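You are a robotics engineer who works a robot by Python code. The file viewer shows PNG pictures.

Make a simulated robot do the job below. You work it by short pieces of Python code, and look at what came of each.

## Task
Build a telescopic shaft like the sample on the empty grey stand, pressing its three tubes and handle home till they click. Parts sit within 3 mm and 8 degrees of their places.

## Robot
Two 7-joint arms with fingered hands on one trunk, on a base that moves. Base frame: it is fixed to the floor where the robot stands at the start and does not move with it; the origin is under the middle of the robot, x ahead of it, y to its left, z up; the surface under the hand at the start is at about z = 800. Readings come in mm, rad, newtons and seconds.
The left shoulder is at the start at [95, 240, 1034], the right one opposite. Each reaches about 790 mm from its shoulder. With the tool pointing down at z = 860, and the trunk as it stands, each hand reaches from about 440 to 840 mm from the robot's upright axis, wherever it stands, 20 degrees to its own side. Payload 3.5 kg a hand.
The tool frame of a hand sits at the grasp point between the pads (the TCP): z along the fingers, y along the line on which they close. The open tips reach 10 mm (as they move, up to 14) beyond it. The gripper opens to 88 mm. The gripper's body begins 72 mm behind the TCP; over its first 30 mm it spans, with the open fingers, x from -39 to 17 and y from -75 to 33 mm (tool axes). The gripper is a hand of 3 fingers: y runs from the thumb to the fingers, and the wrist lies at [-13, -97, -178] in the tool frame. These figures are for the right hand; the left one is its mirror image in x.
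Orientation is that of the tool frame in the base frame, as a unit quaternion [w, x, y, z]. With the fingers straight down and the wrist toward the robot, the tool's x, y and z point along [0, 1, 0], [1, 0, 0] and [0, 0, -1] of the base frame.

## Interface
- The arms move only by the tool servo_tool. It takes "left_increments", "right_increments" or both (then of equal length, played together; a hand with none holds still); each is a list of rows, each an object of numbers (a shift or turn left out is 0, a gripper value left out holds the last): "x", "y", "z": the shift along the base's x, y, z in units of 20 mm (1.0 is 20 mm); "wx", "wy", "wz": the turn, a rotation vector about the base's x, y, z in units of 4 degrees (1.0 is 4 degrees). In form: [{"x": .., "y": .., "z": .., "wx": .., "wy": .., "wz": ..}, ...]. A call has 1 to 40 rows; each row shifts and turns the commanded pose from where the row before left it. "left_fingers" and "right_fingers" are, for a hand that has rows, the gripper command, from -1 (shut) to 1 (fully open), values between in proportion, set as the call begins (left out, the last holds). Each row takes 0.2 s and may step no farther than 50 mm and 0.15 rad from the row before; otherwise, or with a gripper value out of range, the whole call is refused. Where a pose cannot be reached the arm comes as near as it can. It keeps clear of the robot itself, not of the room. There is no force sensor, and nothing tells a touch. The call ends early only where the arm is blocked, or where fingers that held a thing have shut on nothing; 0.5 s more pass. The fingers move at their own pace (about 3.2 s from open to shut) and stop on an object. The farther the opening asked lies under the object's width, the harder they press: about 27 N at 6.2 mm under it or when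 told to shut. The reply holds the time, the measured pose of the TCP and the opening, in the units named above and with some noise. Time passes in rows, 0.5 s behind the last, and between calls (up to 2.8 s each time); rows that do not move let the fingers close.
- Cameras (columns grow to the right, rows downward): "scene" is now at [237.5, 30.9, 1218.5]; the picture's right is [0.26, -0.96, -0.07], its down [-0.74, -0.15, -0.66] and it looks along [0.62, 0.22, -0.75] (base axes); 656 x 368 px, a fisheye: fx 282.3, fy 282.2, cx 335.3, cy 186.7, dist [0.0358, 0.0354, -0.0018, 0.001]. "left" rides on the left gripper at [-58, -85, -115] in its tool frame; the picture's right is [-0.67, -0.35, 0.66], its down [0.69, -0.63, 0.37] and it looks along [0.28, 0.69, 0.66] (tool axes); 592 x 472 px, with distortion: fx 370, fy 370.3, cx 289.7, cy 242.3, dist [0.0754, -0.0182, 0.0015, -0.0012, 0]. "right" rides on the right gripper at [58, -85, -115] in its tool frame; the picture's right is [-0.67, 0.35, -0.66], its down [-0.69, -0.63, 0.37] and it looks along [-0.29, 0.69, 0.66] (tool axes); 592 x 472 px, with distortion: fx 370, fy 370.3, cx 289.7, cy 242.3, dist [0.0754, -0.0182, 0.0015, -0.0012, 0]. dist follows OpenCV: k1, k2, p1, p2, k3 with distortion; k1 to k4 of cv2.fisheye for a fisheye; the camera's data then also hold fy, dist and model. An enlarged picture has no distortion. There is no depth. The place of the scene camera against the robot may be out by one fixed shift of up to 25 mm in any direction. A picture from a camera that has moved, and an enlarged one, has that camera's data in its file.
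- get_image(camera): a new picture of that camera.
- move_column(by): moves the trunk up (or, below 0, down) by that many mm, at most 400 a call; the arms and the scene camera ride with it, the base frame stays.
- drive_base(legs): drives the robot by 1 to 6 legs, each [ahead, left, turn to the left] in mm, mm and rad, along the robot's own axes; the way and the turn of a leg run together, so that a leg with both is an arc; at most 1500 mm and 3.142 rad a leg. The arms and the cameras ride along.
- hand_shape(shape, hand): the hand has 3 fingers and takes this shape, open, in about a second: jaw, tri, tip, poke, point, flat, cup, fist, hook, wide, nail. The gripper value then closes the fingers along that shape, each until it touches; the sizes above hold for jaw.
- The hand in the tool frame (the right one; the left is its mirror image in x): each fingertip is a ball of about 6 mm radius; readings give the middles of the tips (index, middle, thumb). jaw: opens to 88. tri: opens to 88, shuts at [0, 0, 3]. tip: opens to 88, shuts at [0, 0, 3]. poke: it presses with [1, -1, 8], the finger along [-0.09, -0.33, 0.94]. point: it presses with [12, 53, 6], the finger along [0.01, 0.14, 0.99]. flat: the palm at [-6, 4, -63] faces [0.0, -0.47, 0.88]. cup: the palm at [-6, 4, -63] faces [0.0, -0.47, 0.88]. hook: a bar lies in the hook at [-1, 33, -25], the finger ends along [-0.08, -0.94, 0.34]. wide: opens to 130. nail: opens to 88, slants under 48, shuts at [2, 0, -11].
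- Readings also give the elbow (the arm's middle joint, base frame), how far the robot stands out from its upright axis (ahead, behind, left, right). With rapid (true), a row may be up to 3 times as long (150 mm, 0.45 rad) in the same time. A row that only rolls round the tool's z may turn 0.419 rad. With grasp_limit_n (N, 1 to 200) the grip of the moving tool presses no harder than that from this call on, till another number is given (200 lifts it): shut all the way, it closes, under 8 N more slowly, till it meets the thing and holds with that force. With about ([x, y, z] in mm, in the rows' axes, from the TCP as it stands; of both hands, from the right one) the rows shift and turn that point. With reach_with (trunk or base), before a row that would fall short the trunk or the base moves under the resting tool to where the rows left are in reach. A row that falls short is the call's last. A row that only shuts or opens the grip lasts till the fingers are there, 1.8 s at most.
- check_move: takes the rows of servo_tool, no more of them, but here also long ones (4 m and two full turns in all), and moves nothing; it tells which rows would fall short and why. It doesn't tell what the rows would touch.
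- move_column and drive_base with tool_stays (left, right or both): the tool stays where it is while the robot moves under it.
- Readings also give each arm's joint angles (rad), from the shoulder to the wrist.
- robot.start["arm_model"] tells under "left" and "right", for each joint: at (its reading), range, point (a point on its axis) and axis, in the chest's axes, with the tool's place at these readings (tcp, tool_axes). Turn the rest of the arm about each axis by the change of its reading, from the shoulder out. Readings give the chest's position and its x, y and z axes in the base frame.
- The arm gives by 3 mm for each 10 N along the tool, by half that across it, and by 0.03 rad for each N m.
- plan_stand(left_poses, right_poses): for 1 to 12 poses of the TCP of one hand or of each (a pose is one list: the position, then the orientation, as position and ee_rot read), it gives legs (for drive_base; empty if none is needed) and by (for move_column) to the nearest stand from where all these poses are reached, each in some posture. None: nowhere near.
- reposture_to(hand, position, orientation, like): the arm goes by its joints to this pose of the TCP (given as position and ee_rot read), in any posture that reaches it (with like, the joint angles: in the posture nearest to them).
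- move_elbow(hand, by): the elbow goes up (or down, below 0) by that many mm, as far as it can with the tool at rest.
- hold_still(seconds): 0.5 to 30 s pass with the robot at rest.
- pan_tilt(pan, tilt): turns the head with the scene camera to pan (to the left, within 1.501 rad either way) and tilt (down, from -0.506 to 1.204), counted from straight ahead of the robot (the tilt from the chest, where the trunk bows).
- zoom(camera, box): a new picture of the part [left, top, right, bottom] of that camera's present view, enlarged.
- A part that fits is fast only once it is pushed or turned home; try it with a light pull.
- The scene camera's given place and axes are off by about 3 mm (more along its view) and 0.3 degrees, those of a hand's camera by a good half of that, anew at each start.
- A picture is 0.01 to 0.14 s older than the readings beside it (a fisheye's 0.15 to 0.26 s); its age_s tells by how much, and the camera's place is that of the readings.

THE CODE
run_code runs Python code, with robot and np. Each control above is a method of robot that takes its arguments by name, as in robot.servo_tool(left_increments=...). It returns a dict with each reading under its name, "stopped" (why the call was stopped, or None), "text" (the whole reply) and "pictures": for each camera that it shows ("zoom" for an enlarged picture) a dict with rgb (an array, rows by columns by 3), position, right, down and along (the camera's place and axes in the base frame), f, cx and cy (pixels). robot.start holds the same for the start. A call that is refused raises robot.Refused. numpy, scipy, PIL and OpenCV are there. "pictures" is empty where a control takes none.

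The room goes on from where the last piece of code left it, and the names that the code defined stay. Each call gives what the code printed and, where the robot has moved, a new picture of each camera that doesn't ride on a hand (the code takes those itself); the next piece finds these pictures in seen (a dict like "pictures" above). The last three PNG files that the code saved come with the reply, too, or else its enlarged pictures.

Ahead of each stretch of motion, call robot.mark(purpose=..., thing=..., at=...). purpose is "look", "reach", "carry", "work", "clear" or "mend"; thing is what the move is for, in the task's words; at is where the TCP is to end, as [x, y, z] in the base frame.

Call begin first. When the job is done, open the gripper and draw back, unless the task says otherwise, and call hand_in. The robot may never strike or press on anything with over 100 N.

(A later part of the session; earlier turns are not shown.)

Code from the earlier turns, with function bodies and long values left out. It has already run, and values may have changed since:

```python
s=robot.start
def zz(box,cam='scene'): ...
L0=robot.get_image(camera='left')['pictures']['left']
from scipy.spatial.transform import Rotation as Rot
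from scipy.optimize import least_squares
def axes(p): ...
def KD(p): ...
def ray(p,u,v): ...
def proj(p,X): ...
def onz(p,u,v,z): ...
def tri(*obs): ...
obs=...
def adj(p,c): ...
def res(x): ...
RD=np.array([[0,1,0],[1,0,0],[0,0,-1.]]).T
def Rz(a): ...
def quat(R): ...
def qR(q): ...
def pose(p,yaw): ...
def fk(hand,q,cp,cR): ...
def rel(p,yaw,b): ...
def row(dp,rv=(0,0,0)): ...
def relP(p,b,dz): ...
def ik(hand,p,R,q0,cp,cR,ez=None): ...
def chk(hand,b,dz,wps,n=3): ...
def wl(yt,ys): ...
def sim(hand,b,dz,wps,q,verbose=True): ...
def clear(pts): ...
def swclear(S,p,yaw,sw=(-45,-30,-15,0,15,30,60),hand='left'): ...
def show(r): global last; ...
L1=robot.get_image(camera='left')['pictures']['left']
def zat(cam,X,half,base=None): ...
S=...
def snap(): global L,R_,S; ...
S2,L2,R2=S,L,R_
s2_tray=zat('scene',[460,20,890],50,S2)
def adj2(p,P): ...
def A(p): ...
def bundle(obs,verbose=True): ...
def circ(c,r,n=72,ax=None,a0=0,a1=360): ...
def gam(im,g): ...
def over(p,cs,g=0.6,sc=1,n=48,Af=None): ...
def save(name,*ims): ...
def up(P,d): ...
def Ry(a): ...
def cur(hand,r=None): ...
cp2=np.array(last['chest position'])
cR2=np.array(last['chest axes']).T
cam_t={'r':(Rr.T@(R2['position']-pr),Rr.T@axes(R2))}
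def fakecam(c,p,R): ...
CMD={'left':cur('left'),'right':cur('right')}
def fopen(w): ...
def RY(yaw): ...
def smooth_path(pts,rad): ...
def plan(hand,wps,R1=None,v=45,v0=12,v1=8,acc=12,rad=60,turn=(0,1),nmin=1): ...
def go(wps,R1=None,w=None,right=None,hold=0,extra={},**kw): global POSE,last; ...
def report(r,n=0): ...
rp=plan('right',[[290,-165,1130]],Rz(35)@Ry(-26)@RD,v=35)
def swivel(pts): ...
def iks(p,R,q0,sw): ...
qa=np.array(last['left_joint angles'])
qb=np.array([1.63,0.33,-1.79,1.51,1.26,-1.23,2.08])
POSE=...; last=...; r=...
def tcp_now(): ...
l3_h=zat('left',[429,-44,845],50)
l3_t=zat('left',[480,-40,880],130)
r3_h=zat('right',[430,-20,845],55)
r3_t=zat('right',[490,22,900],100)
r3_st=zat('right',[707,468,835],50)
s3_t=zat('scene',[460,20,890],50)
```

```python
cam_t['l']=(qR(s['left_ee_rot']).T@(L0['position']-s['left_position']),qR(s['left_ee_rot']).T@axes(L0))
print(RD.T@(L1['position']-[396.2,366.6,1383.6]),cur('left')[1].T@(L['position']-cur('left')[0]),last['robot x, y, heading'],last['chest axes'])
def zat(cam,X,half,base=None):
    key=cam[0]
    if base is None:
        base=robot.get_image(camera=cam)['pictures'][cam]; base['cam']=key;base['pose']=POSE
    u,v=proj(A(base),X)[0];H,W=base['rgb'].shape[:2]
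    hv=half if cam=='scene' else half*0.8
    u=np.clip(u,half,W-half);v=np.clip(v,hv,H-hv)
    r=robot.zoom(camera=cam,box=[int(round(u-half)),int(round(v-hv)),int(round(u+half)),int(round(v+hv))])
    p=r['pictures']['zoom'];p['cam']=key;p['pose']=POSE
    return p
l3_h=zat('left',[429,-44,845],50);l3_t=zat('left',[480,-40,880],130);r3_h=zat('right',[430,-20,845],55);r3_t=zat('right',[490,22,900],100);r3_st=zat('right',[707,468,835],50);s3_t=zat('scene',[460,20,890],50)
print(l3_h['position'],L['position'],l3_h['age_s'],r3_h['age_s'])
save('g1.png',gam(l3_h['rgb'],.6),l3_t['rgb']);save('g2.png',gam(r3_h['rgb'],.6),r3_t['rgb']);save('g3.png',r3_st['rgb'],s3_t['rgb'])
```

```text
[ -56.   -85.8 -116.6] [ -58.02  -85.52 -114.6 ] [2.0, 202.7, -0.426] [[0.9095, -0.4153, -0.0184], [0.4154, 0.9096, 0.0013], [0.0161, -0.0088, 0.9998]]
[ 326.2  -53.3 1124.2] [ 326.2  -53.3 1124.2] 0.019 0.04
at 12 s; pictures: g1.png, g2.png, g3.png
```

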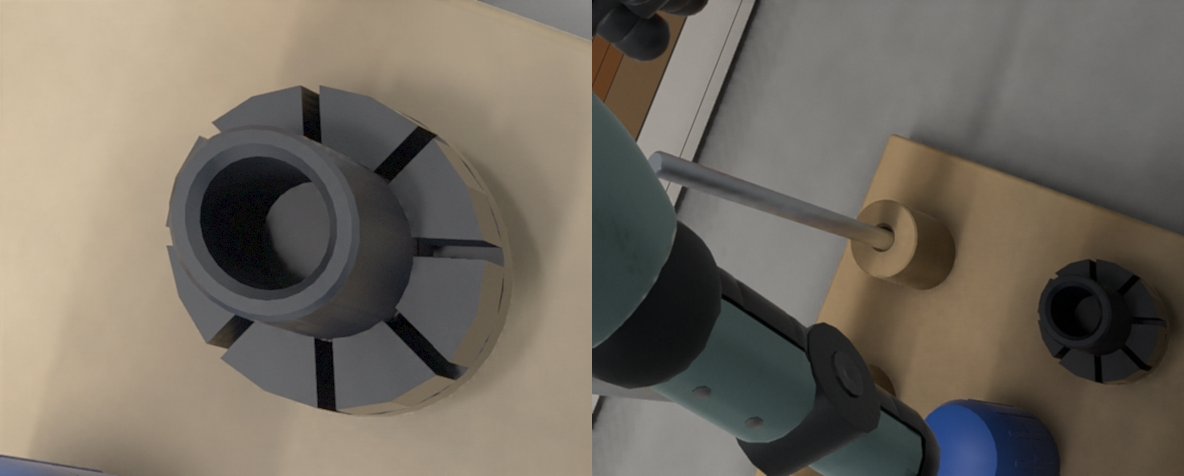

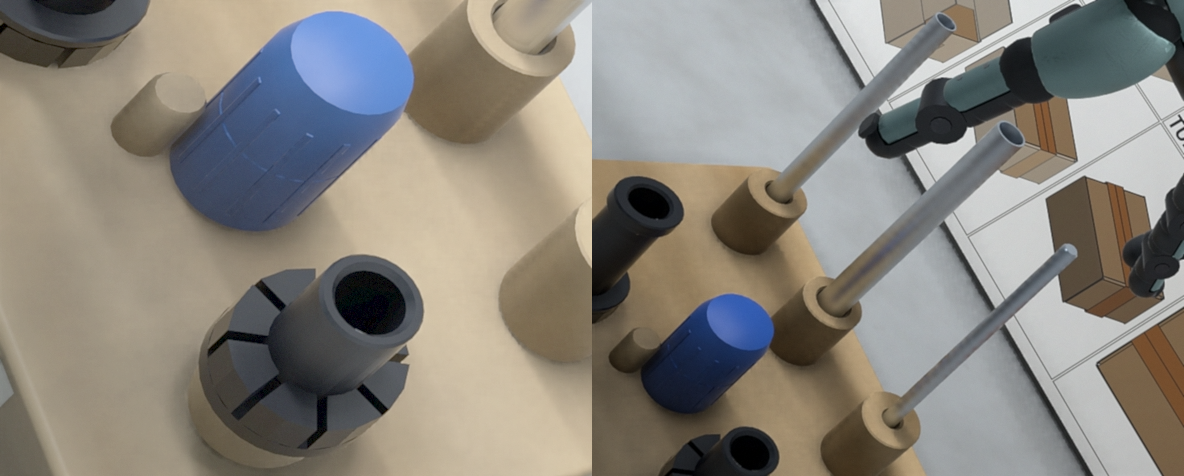

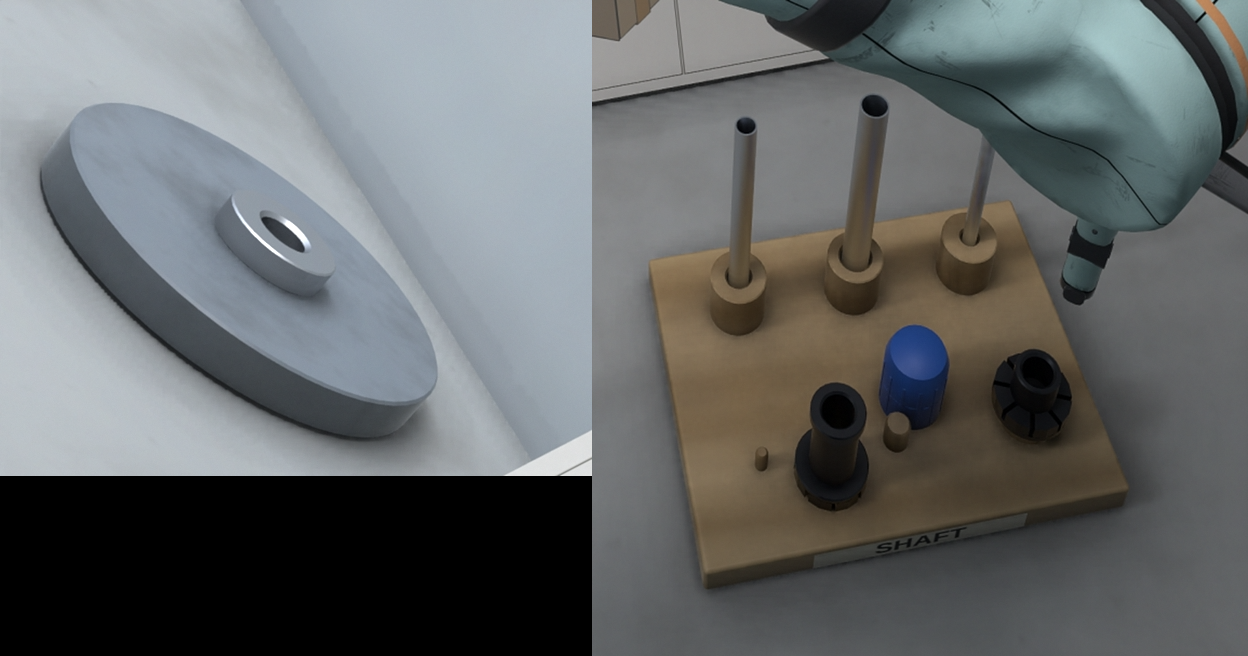

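```python
add={
'hub':[(l3_h,259,220.5),(r3_h,371,302),(s3_t,1038-592,371)],
'small':[(l3_t,658-592,164),(r3_t,1069-592,251)],
'hsmall':[(l3_t,884-592,238.5),(r3_t,892-592,416)],
'big':[(r3_t,1011-592,134),(s3_t,875-592,106)],
'mid':[(r3_t,945-592,23),(s3_t,746-592,126)],
'runner':[(r3_t,650-592,202),(s3_t,838-592,410)],
'peg':[(r3_h,180,94),(s3_t,897-592,423)],
'handle':[(r3_h,352,63)],
'hbig':[(r3_t,836-592,301)],
'hmid':[(r3_t,781-592,190)],
'stand':[(r3_st,286,231)],
}
for k,v in add.items(): obs[k]=obs.get(k,[])+v
def bundle(obs,verbose=True):
    names=list(obs);keys=sorted({(o[0]['cam'],o[0]['pose']) for v in obs.values() for o in v})
    X0=np.array([tri(*obs[n])[0] for n in names]);nk=24+6*len(keys)
    pics={id(o[0]):o[0] for v in obs.values() for o in v}
    def unpack(x): return {'s':x[:6],'l':x[6:12],'r':x[12:18],'sh':x[18:21],'odo':x[21:24],'e':{k:x[24+6*i:30+6*i] for i,k in enumerate(keys)}}
    pe=np.concatenate([np.array([.5,.5,.5,.05,.05,.05])*(5 if k[1]==2 else 1)*(1.5 if k[0]=='s' else 1) for k in keys])
    pri=np.r_[2,2,4,.25,.25,.25,[1.2,1.2,2,.15,.15,.15]*2,12,12,12,2,2,.15,pe]
    def res(x):
        P=unpack(x);X=x[nk:].reshape(-1,3);r=[];ap={k:adj2(p,P) for k,p in pics.items()}
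        for n,Q in zip(names,X):
            for p,u,v in obs[n]: r+=list((proj(ap[id(p)],Q)[0]-[u,v])/0.8)
        return np.r_[r,x[:nk]/pri]
    so=least_squares(res,np.r_[np.zeros(nk),X0.ravel()],loss='soft_l1',f_scale=2)
    P=unpack(so.x);sd=np.sqrt(np.diag(np.linalg.inv(so.jac.T@so.jac)))
    W=dict(zip(names,so.x[nk:].reshape(-1,3)))
    if verbose:
        print('rms',np.sqrt(np.mean(so.fun**2)),'max',np.abs(so.fun).max())
        for k in('s','l','r','sh','odo'):print(k,P[k],unpack(sd)[k])
        for k in keys: print(k,P['e'][k])
        for n,e in zip(names,sd[nk:].reshape(-1,3)):
            if n[0]!='g':print(n,W[n],e)
    return P,W
CP,W=bundle(obs)
```

```text
rms 0.7601289761916509 max 4.730790730745085
s [ 0.23 -1.08 -0.37  0.08  0.04 -0.37] [1.97 1.94 3.11 0.09 0.1  0.09]
l [ 0.61 -0.1   0.16 -0.09  0.12  0.07] [0.86 0.89 1.07 0.1  0.1  0.08]
r [-0.23 -0.65 -1.56 -0.1   0.1  -0.14] [0.93 0.8  0.98 0.09 0.08 0.08]
sh [-10.6   -3.15   9.34] [2.79 2.36 2.8 ]
odo [-0.34  0.69 -0.03] [0.72 0.79 0.06]
('l', 0) [-0.06 -0.09 -0.14  0.02  0.02 -0.01]
('l', 1) [ 0.04 -0.31 -0.04 -0.04 -0.   -0.02]
('l', 2) [ 1.02  1.79  0.95 -0.06  0.15  0.15]
('l', 3) [ 0.1   0.2   0.08  0.02 -0.01  0.02]
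('r', 0) [-0.1   0.15  0.1   0.04 -0.04  0.01]
('r', 1) [ 0.2  -0.19  0.17 -0.04 -0.   -0.01]
('r', 2) [ 0.94  2.02  0.71 -0.08  0.12 -0.09]
('r', 3) [-0.04  0.07 -0.25 -0.03  0.02 -0.01]
('s', 0) [ 0.3   0.84 -0.52  0.03 -0.04  0.03]
('s', 1) [-0.55  0.29  0.43  0.03  0.04  0.04]
('s', 2) [-2.3  -4.97 -0.03  0.13 -0.06 -0.08]
('s', 3) [-0.18 -1.03  0.11 -0.09  0.02 -0.06]
mid [501.48  82.96 968.99] [1.05 1.03 1.18]
big [502.57  22.91 968.87] [1.02 0.99 1.17]
small [499.59 -35.07 968.01] [1.01 0.95 1.14]
runner [418.09  55.42 874.88] [0.98 0.98 1.24]
hub [429.2  -43.62 857.85] [0.97 0.91 1.25]
peg [428.08  21.72 833.03] [0.99 0.97 1.29]
pegs [426.6   86.7  830.43] [1.08 1.04 1.53]
stand [706.37 470.89 833.93] [1.83 1.8  1.74]
sbig [445.4  383.8  991.01] [1.31 1.35 1.33]
srun [446.32 384.38 914.87] [1.31 1.37 1.4 ]
handle [445.03   9.41 860.29] [1.   0.96 1.25]
hmid [500.55  82.95 850.19] [1.11 1.07 1.4 ]
hbig [502.1   23.28 849.15] [1.09 1.02 1.36]
hsmall [502.74 -36.48 849.72] [1.11 0.99 1.37]
at 12 s; pictures: none, as the robot has not moved
```

```python
def tcp_for(X,R,off): return np.array(X,float)-R@np.array(off,float)
g=tcp_for([429.2,-43.6,859],RY(-30),[2,0.3,0]);print(g)
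robot.mark(purpose='reach',thing='black hub',at=[float(x) for x in g])
r=go([g],w=36,v=18,v0=8,v1=5,acc=4)
snap()
la=zat('left',[429,-44,850],90);ra=zat('right',[429,-44,860],60)
save('g1.png',gam(la['rgb'],.6),gam(ra['rgb'],.6))
print(cur('left')[1].T@(L['position']-cur('left')[0]))
```

```text
[427.94 -45.18 859.  ]
[4] t=15.7 rows=11 stop=None tcp=[426.8 -45.3 859.6] err=[-1.14 -0.12  0.6 ] rerr=[ 0.1   0.06 -0.1 ] w=35.2
    tips [[-5.3, 23.5, 3.8], [8.4, 23.9, 3.0], [0.1, -24.6, 1.5]] elbow [370.4, 248.0, 1210.6] q [1.297, 0.141, -1.862, 1.155, 0.927, -1.059, 2.058] chest [-15.4, 210.7, 1305.0]
[ -56.87  -85.76 -116.31]
at 16 s; pictures: scene, h.png, g1.png
```

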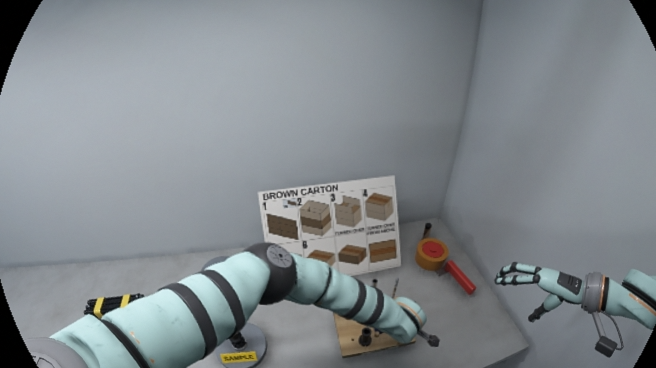

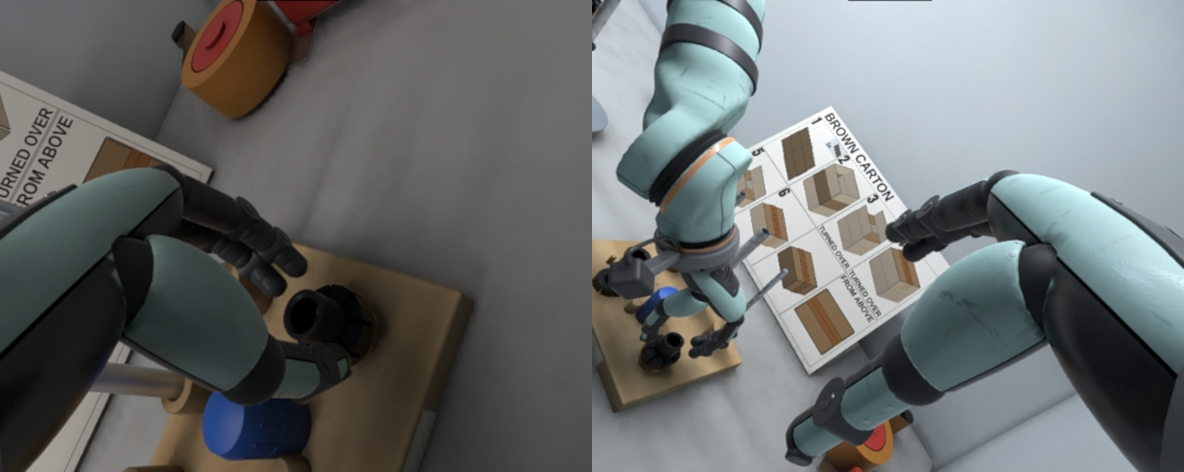

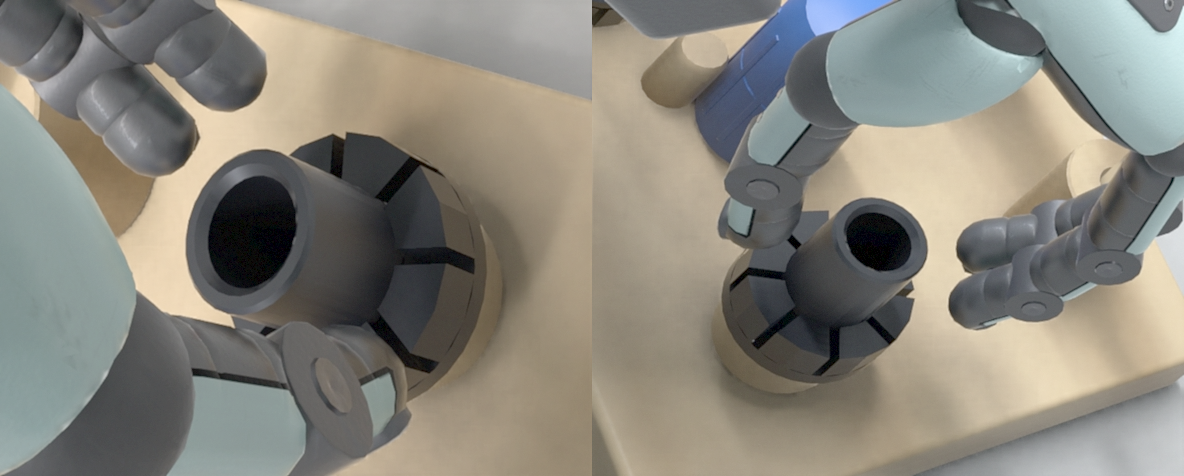

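```python
cam_t['l']=(np.array([-56.6,-85.8,-116.3]),cam_t['l'][1])
def toolpose(p):
    R=axes(p)@cam_t['l'][1].T
    U,_,Vt=np.linalg.svd(R);R=U@Vt
    return p['position']-R@cam_t['l'][0],R
def tipcs(p,pl,r=6):
    t,R=toolpose(pl);out=[]
    for f in last['left_fingertips']:
        c=t+R@np.array(f);out.append((c,r,c-p['position']))
    return out
X,e=tri((A(la),249,231),(A(ra),879-592,240));t,R=toolpose(la);print(X,e,t,R.T@(X-t),onz(A(la),249,231,857.9))
save('g1.png',over(la,tipcs(la,la)+[(W['hub'],10.3)]),over(ra,tipcs(ra,la)+[(W['hub'],10.3)]))
obs['hub']+=[(la,249,231)];la4,ra4=la,ra
```

```text
[430.07 -42.74 857.47] [0.28, 0.28] [426.68 -45.62 859.58] [4.19 1.5  2.11] [430.06 -42.72 857.9 ]
at 16 s; pictures: g1.png
```

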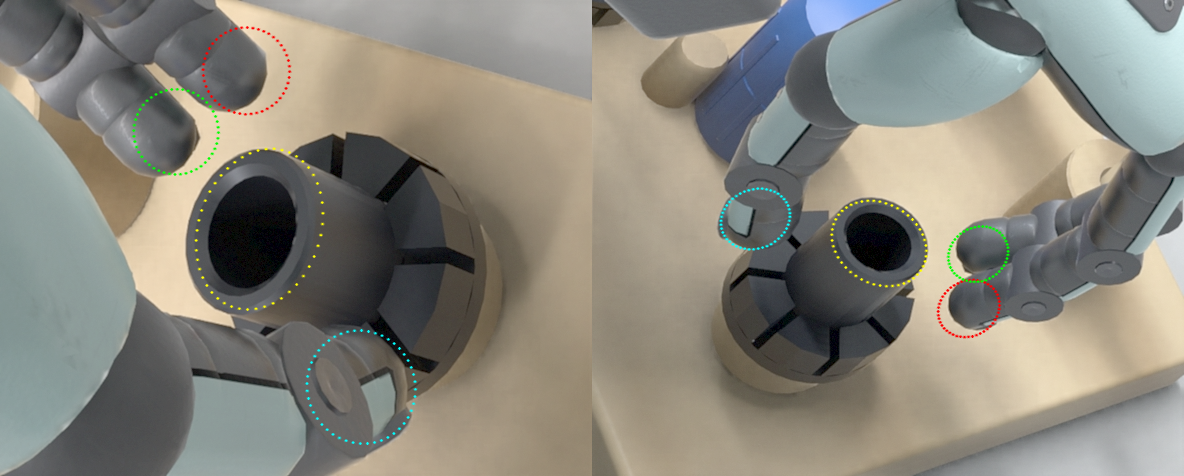

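```python
CP,W=bundle(obs,False);print(CP['l'],CP['e'][('l',4)],W['hub'],W['stand'])
g=CMD['left'][0]+[1.8,1.1,-6.3]
robot.mark(purpose='reach',thing='black hub',at=[float(x) for x in g])
r=go([g],v=4,v0=4,v1=4)
def grip(w,n=1,**extra):
    global POSE,last
    r=robot.servo_tool(left_increments=[{}]*n,left_fingers=fopen(w),**extra);POSE+=1;last=r;report(r,n);return r
r=grip(0)
la=zat('left',[429,-44,850],90);ra=zat('right',[429,-44,860],60)
save('g1.png',over(la,tipcs(la,la)+[(W['hub'],10.3)]),over(ra,tipcs(ra,la)+[(W['hub'],10.3)]))
```

```text
[ 0.94 -0.33  0.3  -0.09  0.1   0.08] [-0.18 -0.36 -0.19 -0.01  0.01 -0.01] [429.29 -43.49 858.09] [706.25 470.68 834.2 ]
[5] t=16.4 rows=2 stop=None tcp=[430.  -44.2 853.5] err=[ 0.26 -0.12  0.8 ] rerr=[ 0.1   0.06 -0.1 ] w=35.2
    tips [[-5.3, 23.5, 3.8], [8.4, 23.9, 3.0], [0.1, -24.6, 1.5]] elbow [369.2, 247.6, 1204.2] q [1.283, 0.136, -1.866, 1.131, 0.916, -1.042, 2.049] chest [-15.4, 210.7, 1305.0]
[6] t=18.2 rows=1 stop=None tcp=[429.8 -44.5 853.7] err=[ 0.06 -0.42  1.  ] rerr=[ 0.1   0.06 -0.1 ] w=11.7
    tips [[-8.3, 9.9, 3.2], [10.8, 8.1, 2.8], [-0.2, -14.6, 2.9]] elbow [369.2, 247.6, 1204.2] q [1.283, 0.136, -1.866, 1.133, 0.916, -1.042, 2.049] chest [-15.5, 210.6, 1305.0]
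at 18 s; pictures: scene, g1.png
```

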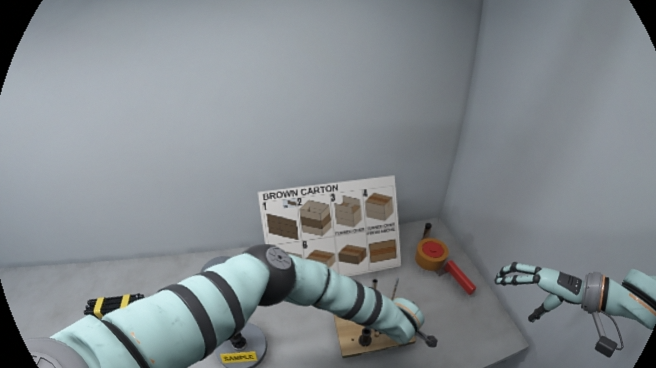

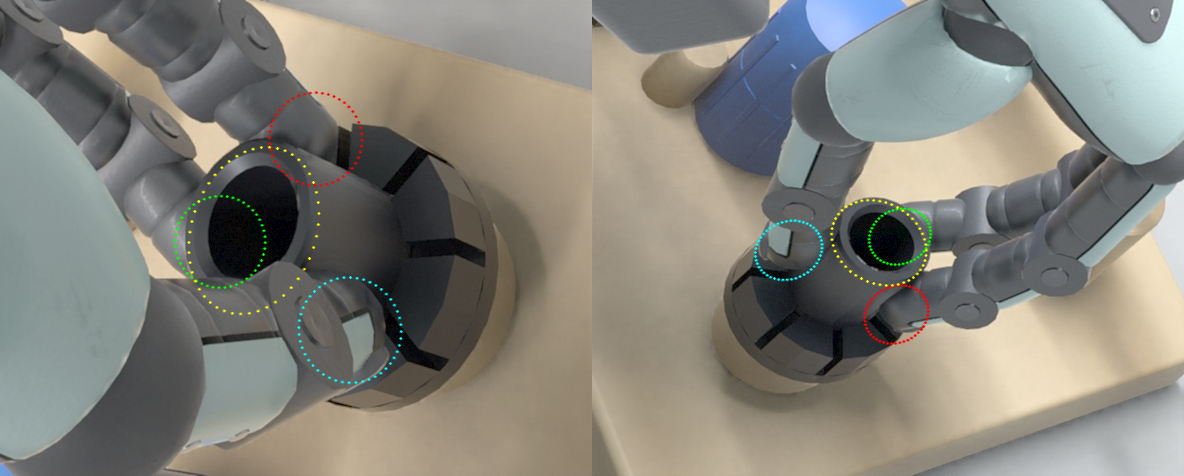

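```python
g=tcp_for([706.3,470.7,878],RY(-20),[0.5,-0.8,0]);c=CMD['left'][0]
wps=[[c[0],c[1],1000],[500,150,1050],[g[0],g[1],1020],g]
kw=dict(rad=[100,100,110],turn=(0.15,0.85),v=42,v0=7,v1=6,acc=7)
lp=plan('left',wps,RY(-20),**kw);t=robot.check_move(left_increments=lp[0])['text'];print(len(lp[0]),t)
if t.startswith('every'):
    robot.mark(purpose='carry',thing='black hub',at=[float(g[0]),float(g[1]),856])
    r=go(wps,RY(-20),hold=1,**kw);snap()
    la=zat('left',[706,470,860],100);ra=zat('right',[706,470,860],45);sa=zat('scene',[706,470,860],28)
    save('g1.png',gam(la['rgb'],.6),gam(ra['rgb'],.6));save('g2.png',gam(sa['rgb'],.6))
```

```text
24 every row is in reach
left fingertips at the last pose, as now bent (base frame): [[713.0, 459.0, 875.0], [718.0, 477.0, 875.0], [693.0, 476.0, 876.0]]
[7] t=24.4 rows=25 stop=None tcp=[706.6 470.5 879.2] err=[-0.28  0.54  1.2 ] rerr=[-0.13  0.19 -0.04] w=9.6
    tips [[-8.1, 11.8, 3.0], [9.9, 5.7, 2.0], [4.0, -12.2, 0.0]] elbow [385.6, 548.3, 1223.6] q [0.862, 1.108, -1.508, 0.855, 2.166, -0.318, -0.201] chest [-13.5, 212.8, 1304.9]
at 24 s; pictures: scene, h.png, g1.png, g2.png
```

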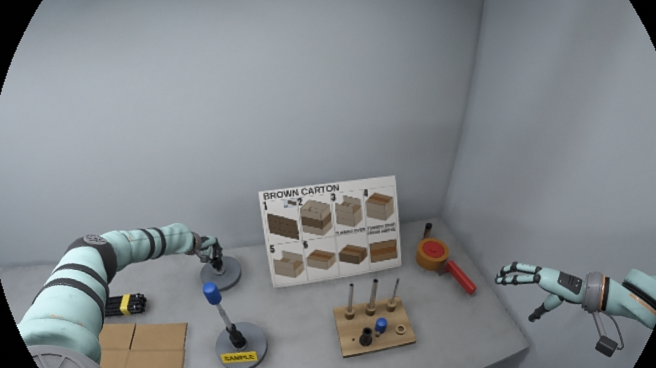

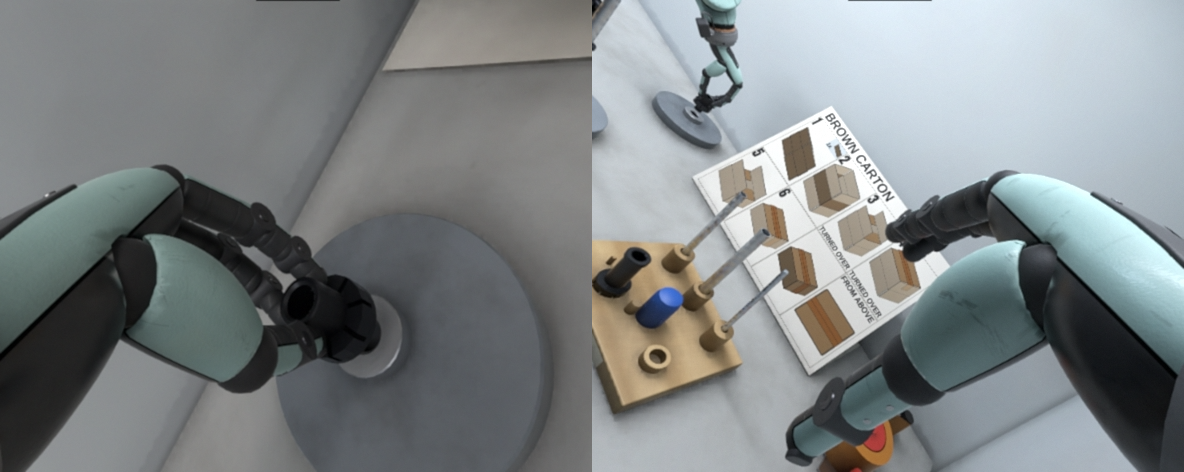

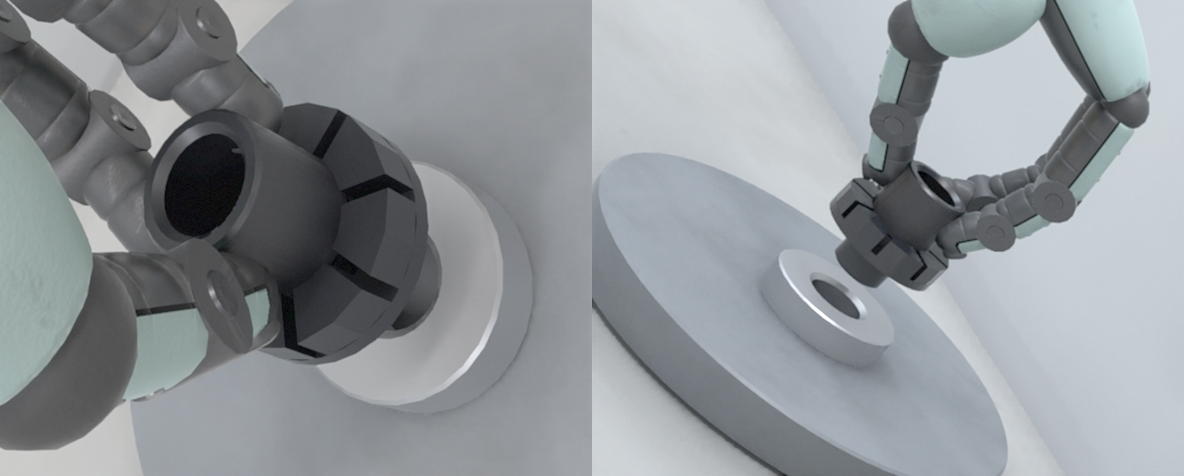

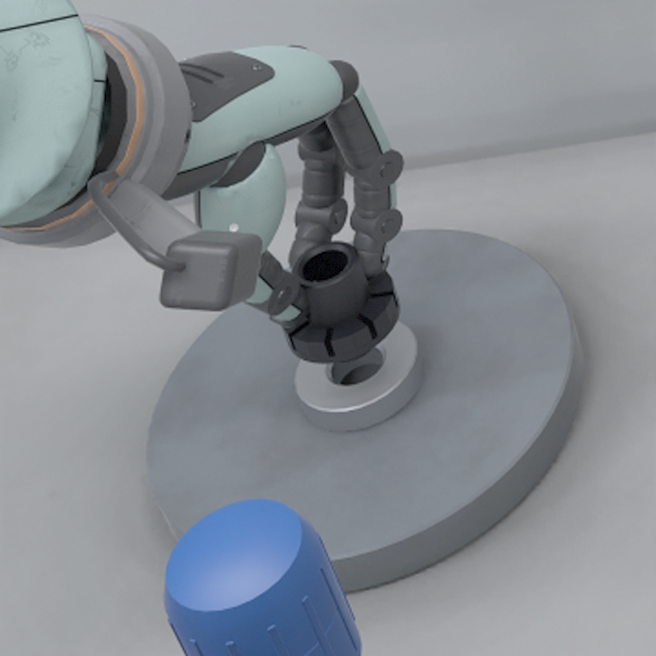

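```python
def d2curve(C,pts):
    """signed distance of pts to the closed polyline C"""
    out=[];D=np.roll(C,-1,0)-C;L2_=(D**2).sum(1)
    for q in pts:
        t=np.clip(((q-C)*D).sum(1)/L2_,0,1);F=C+t[:,None]*D;d=np.linalg.norm(F-q,axis=1);i=d.argmin()
        out.append(d[i]*np.sign(D[i,0]*(q-F[i])[1]-D[i,1]*(q-F[i])[0]))
    return np.array(out)
def shifted(q,d):
    q=dict(q);q['cx']=q['cx']+d[0];q['cy']=q['cy']+d[1];return q
ST=W['stand'].copy()
cs=[(ST,19.2),(ST,9.7),(up(ST,-1),20),(up(ST,-12),20),(up(ST,-12),69)]
X,e=tri((A(la),201,182),(A(ra),344,186),(A(sa),323,264));print(X,e)
hub=lambda X,ax=np.array([0,0,1.]):[(X,10.3,ax),(X-17*ax,17.5,ax),(X-26*ax,17.5,ax),(X-37*ax,7.5,ax)]
save('g1.png',over(la,hub(X)+cs,sc=2));save('g2.png',over(ra,hub(X)+cs,sc=2));save('g3.png',over(sa,hub(X)+cs,sc=2)[300:1100,250:1200])
```

```text
[705.41 468.74 885.85] [1.53, 0.74, 2.04]
at 24 s; pictures: g1.png, g2.png, g3.png
```

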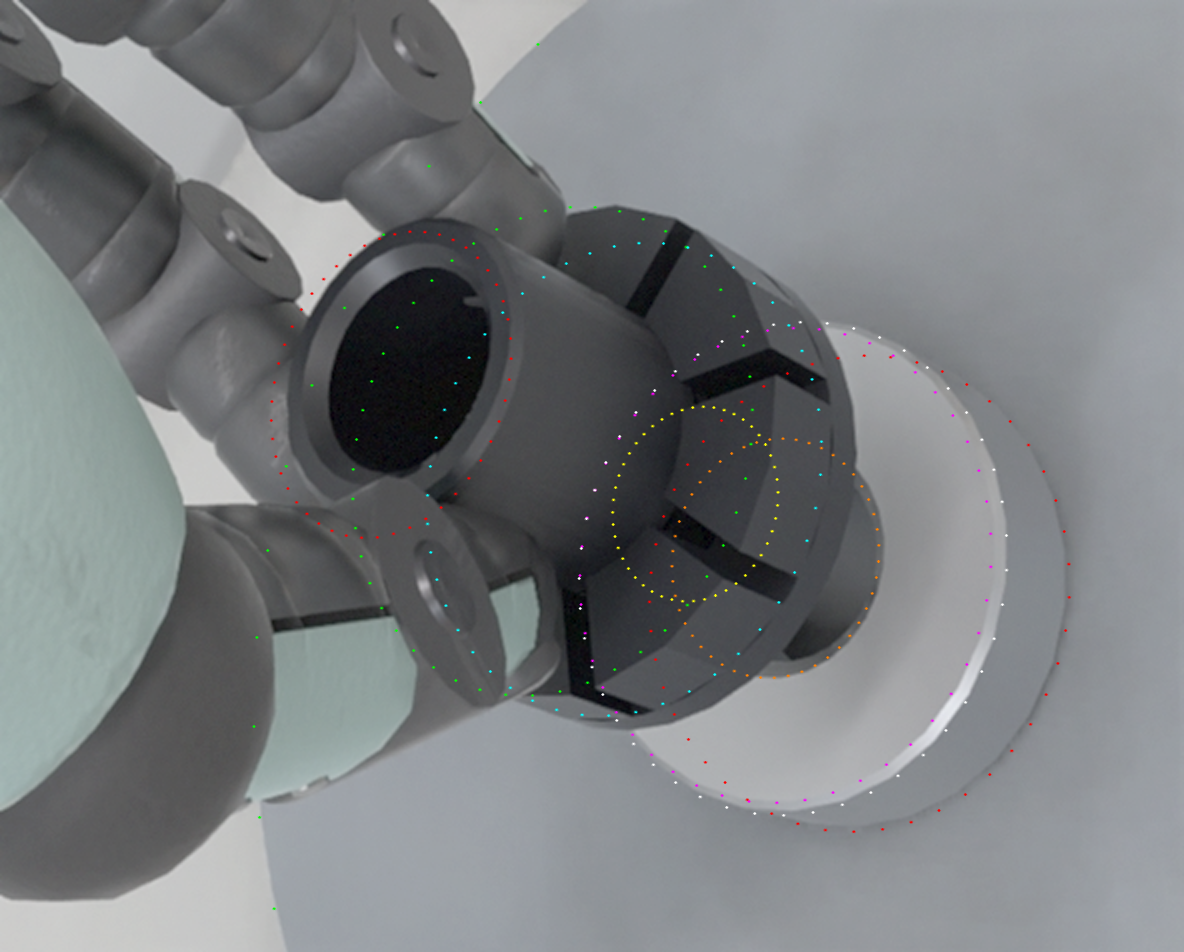

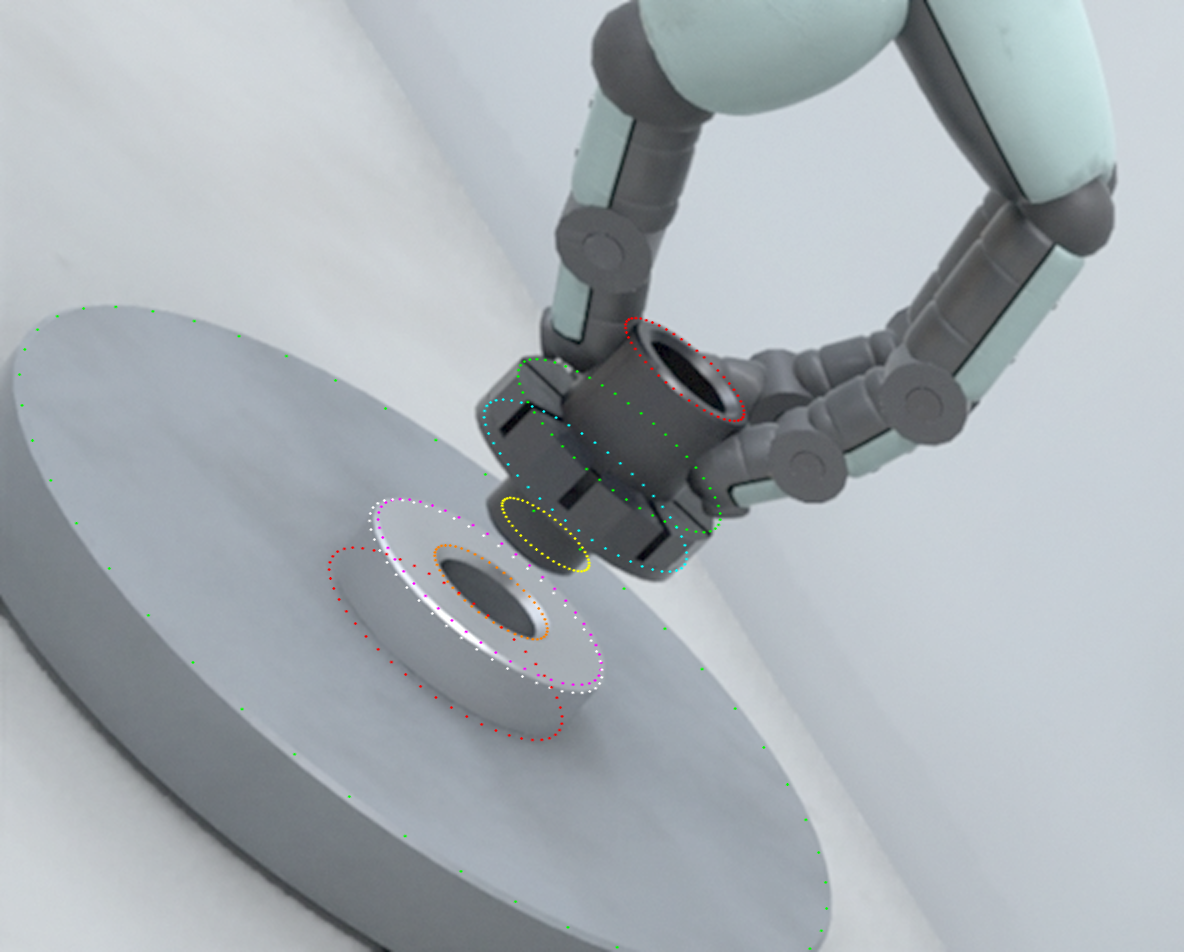

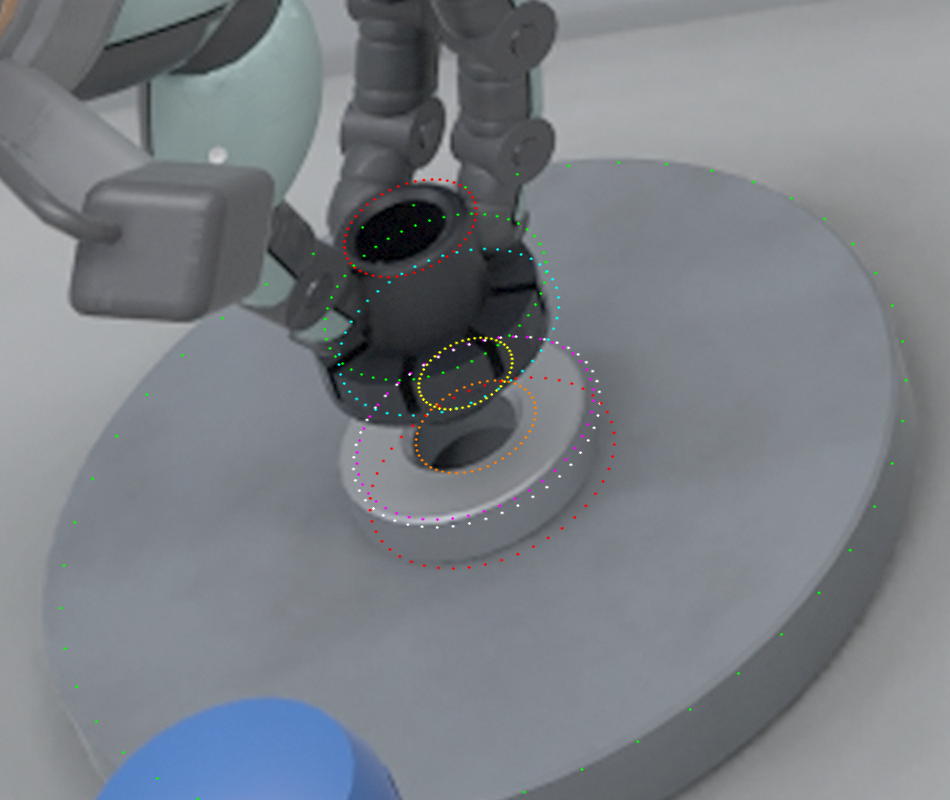

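```python
def P2(l,ox=0,oy=0,sc=2): return (np.array(l,float)+[ox,oy]+.5)/sc-.5
def axv(a,b): v=np.array([a,b,1.]);return v/np.linalg.norm(v)
cams={'l':A(la),'r':A(ra),'s':A(sa)}
def f(x):
    X=x[:3];ax=axv(*x[3:5]);hd,rd,hs,rs,rn=x[5:10]
    c={k:shifted(cams[k],x[10+2*i:12+2*i]) for i,k in enumerate('lrs')}
    D=lambda k,cen,r,a,pts:d2curve(proj(c[k],circ(cen,r,90,a)),pts)
    r=[D('l',X-.5*ax,rn,ax,P2([(290,400),(310,315),(370,245),(440,218),(330,495)])),
       proj(c['l'],X-.6*ax)[0]-P2([(408,369)])[0],
       D('l',X-hd*ax,rd,ax,P2([(856,430),(850,500),(825,580),(770,665),(700,710),(620,729),(540,711),(830,335)])),
       D('l',ST,9.7,None,P2([(884,545),(870,490),(855,625),(780,677)])),
       D('l',up(ST,-1),20,None,P2([(1005,530),(975,410),(900,350),(960,700),(800,811),(690,785)])),
       proj(c['r'],X)[0]-P2([(686,370)])[0],proj(c['r'],ST)[0]-P2([(491,592)])[0],
       D('r',X-hs*ax,rs,ax,P2([(488,505),(505,538),(535,563),(565,575)])),
       D('r',X-hd*ax,rd,ax,P2([(477,415),(490,455),(620,570),(660,581)])),
       proj(c['s'],X)[0]-P2([(401,230)],250,300)[0],proj(c['s'],ST)[0]-P2([(462,425)],250,300)[0],
       D('s',X-hd*ax,rd,ax,P2([(328,390),(350,416),(400,426),(470,408),(520,372),(550,315)],250,300)),
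       (x[5:10]-[27,17.5,38,7.5,10.3])/[2,1,3,1,.5]]
    return np.concatenate(r)
so=least_squares(f,np.r_[X,0,0,27,17.5,38,7.5,10.3,np.zeros(6)]);x=so.x
ax=axv(*x[3:5]);print('top',x[:3],'tilt',np.degrees(x[3:5]),'dims',x[5:10],'shifts',x[10:],'rms',np.sqrt(np.mean(so.fun**2)))
print('spigot end - socket',x[:3]-x[7]*ax-ST,'disc bottom',x[:3]-x[5]*ax-ST)
hubfit=x.copy()
```

```text
top [704.08 467.16 886.76] tilt [ 0.18 -2.5 ] dims [27.38 18.19 39.24  7.79 10.09] shifts [ 1.05 -1.61  0.55  0.74 -7.42 -0.33] rms 1.0315329182625974
spigot end - socket [-2.29 -1.81 13.36] disc bottom [-2.25 -2.33 25.21]
at 24 s; pictures: none, as the robot has not moved
```

```python
def upright(ax,to=(0,0,1)):
    to=np.array(to,float)/np.linalg.norm(to);v=np.cross(ax,to);return Rot.from_rotvec(v/np.linalg.norm(v)*np.arcsin(np.linalg.norm(v))).as_matrix()
dR=upright(ax);t,R=toolpose(la);db=hubfit[:3]-hubfit[5]*ax
d=ST-(t+dR@(db-t));print(d)
c=CMD['left'][0]
robot.mark(purpose='carry',thing='black hub',at=[float(v) for v in c+d])
r=go([c+[d[0],d[1],-6],c+d+[0,0,-0.3]],dR@CMD['left'][1],v=5,v0=5,v1=3,acc=1,rad=2,turn=(0,0.3))
la=zat('left',[706,470,850],100);ra=zat('right',[706,470,860],45);sa=zat('scene',[706,470,860],28)
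save('g1.png',gam(la['rgb'],.6),gam(ra['rgb'],.6))
```

```text
[  2.2    3.11 -25.27]
[8] t=26.1 rows=6 stop=None tcp=[708.  474.5 854.8] err=[-1.08  1.44  2.37] rerr=[0.24 0.   0.12] w=9.3
    tips [[-6.2, 12.2, 3.4], [8.5, 0.4, 0.1], [0.6, -12.4, 1.8]] elbow [381.3, 534.4, 1185.5] q [0.744, 0.988, -1.25, 0.651, 2.292, -0.417, -0.461] chest [-15.6, 214.1, 1305.0]
at 26 s; pictures: scene, g1.png
```

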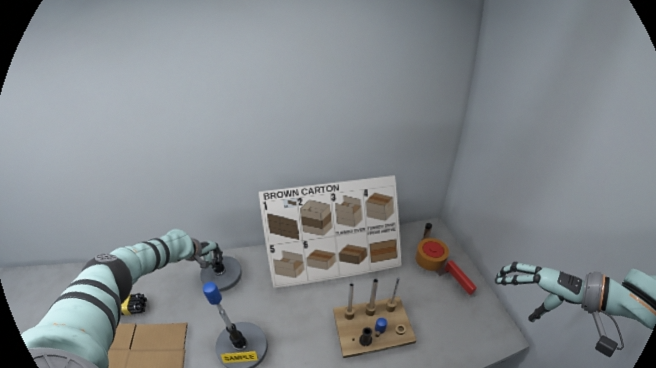

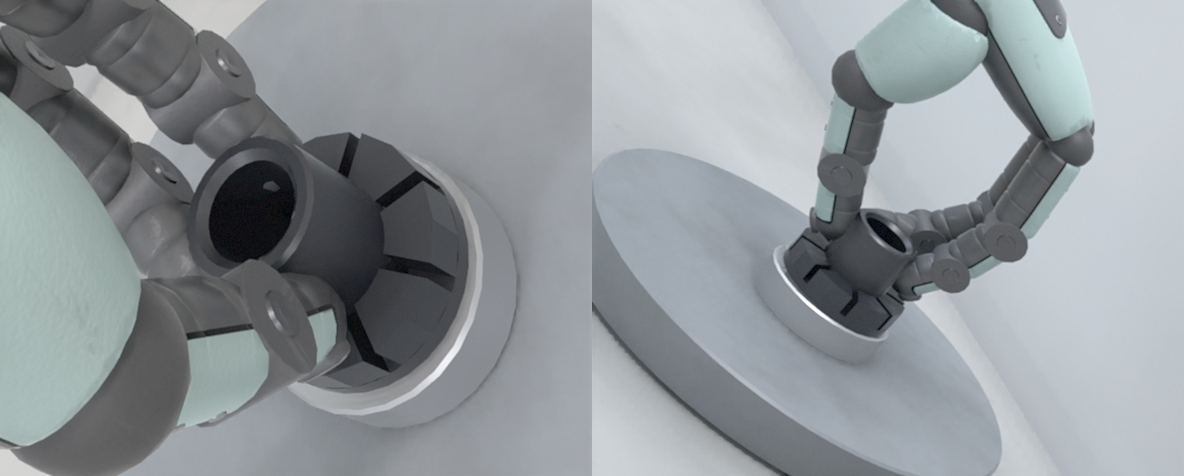

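```python
robot.mark(purpose='clear',thing='black hub',at=[707,472,1000])
r=grip(34)
g=tcp_for([502.6,23.0,946.5],RY(-20),[1.2,0,0]);c=CMD['left'][0]
wps=[[c[0],c[1],1040],[g[0],g[1],1075],g]
kw=dict(rad=[140,85],turn=(0.1,0.8),v=42,v0=8,v1=5,acc=7)
lp=plan('left',wps,RY(-20),**kw);t=robot.check_move(left_increments=lp[0])['text'];print(len(lp[0]),t)
if t.startswith('every'):
    robot.mark(purpose='reach',thing='thick tube',at=[float(v) for v in g])
    r=go(wps,RY(-20),hold=1,**kw);snap()
    la=zat('left',[502.6,23,925],150);ra=zat('right',[502.6,23,940],55);rb=zat('right',[706,470,850],45);sa=zat('scene',[706,470,850],28)
    save('g1.png',gam(la['rgb'],.7),gam(ra['rgb'],.7));save('g2.png',gam(rb['rgb'],.6),gam(sa['rgb'],.6))
```

```text
[9] t=27.6 rows=1 stop=None tcp=[709.6 473.8 851.8] err=[ 0.52  0.74 -0.63] rerr=[0.24 0.   0.12] w=34.1
    tips [[-4.5, 22.9, 2.7], [10.6, 23.8, 2.9], [0.1, -24.0, 3.7]] elbow [381.3, 534.4, 1185.5] q [0.744, 0.986, -1.25, 0.651, 2.29, -0.414, -0.463] chest [-14.0, 213.9, 1305.0]
22 every row is in reach
left fingertips at the last pose, as now bent (base frame): [[522.0, 10.0, 943.0], [527.0, 24.0, 943.0], [479.0, 31.0, 943.0]]
[10] t=33.1 rows=23 stop=None tcp=[502.   22.5 946.2] err=[-0.19  0.63 -0.3 ] rerr=[-0.16  0.03 -0.11] w=34.0
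    tips [[-4.5, 22.9, 2.7], [9.0, 22.6, 3.8], [0.1, -24.0, 3.7]] elbow [418.2, 303.5, 1290.0] q [1.48, 0.452, -1.876, 1.45, 1.1, -1.138, 2.152] chest [-15.0, 211.9, 1307.6]
at 33 s; pictures: scene, h.png, g1.png, g2.png
```

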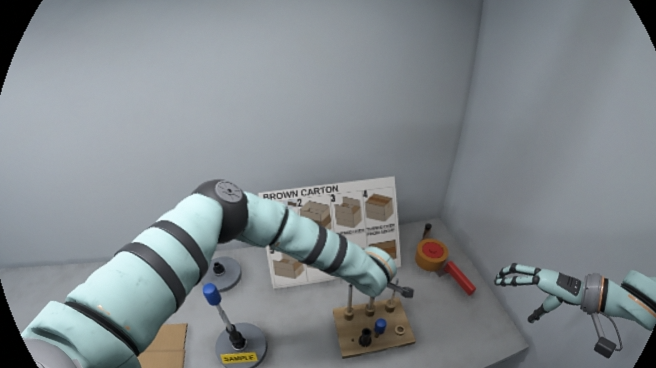

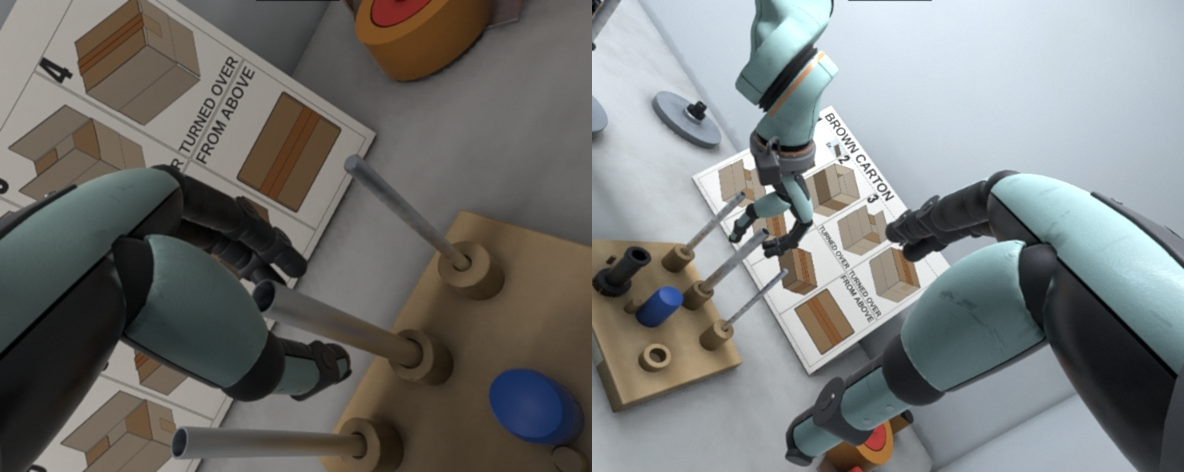

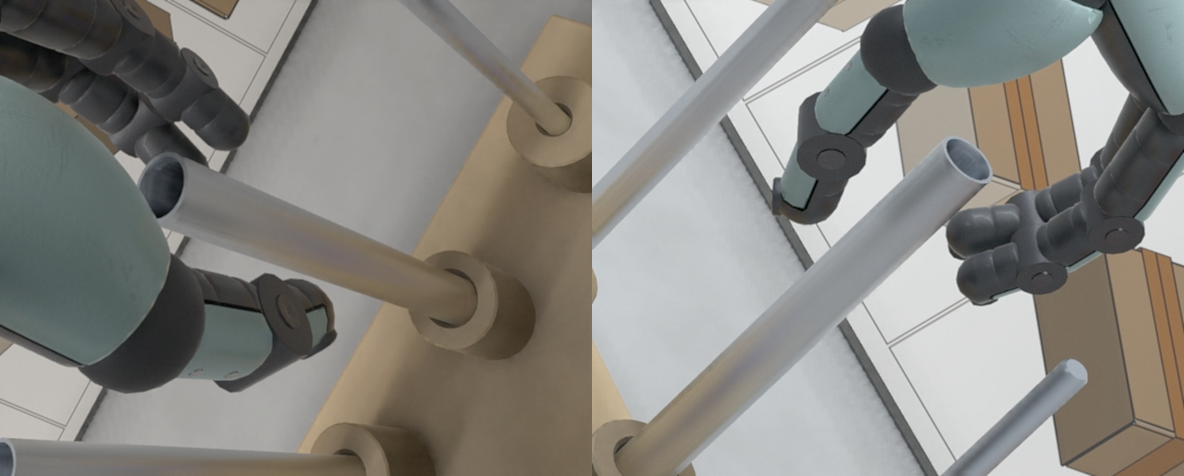

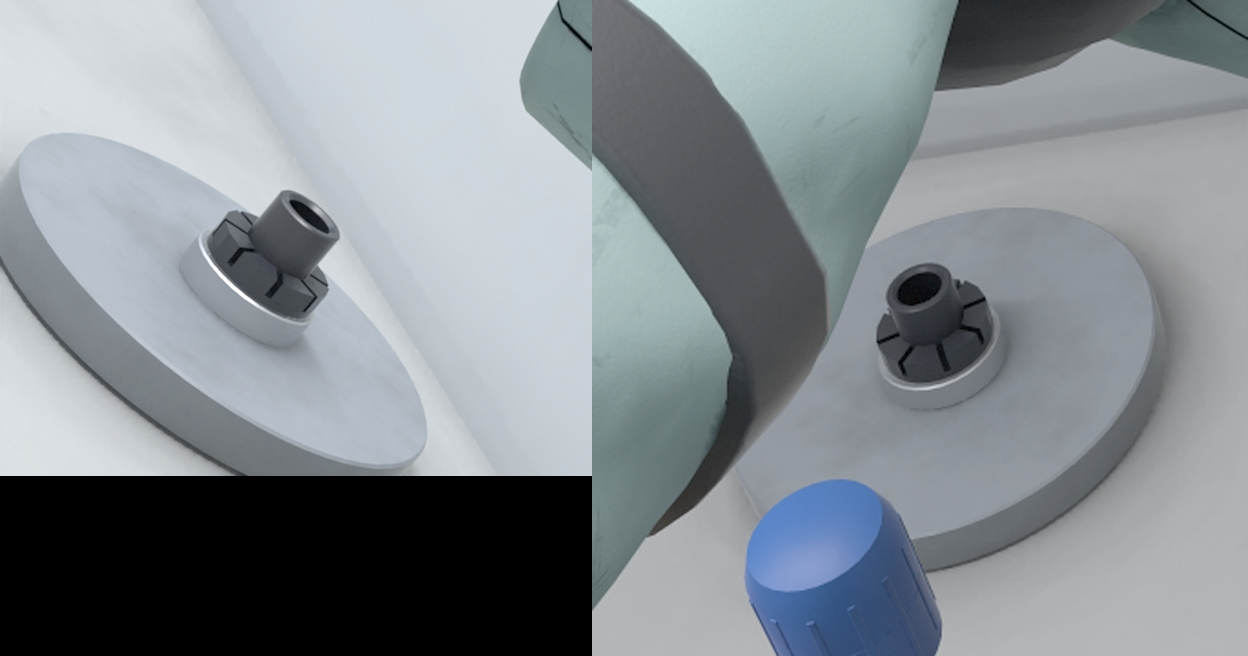

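```python
X,e=tri((A(la),161,186),(A(ra),376,160));t,R=toolpose(la);print(X,e,t,R.T@(X-t))
Y=onz(A(la),453,300,849.3);print(Y,R.T@(Y-t))
print(tri((A(rb),311,215),(A(sa),920-592,287)))
obs['big']+=[(la,161,186),(ra,376,160)];obs['hbig']+=[(la,453,300)];obs['small']+=[(ra,1075-592,370)];obs['hsmall']+=[(la,553,120)]
lb=zat('left',W['small'],50);lc=zat('left',W['mid'],50);ld=zat('left',W['handle'],60)
save('g1.png',lb['rgb'],lc['rgb']);save('g2.png',ld['rgb'])
```

```text
[502.74  22.51 969.12] [0.07, 0.07] [501.63  21.06 945.06] [  1.74   0.48 -24.06]
[500.96  22.59 849.3 ] [ 1.24 -0.91 95.77]
(array([708.55, 473.59, 859.24]), [0.74, 0.74])
at 33 s; pictures: g1.png, g2.png
```

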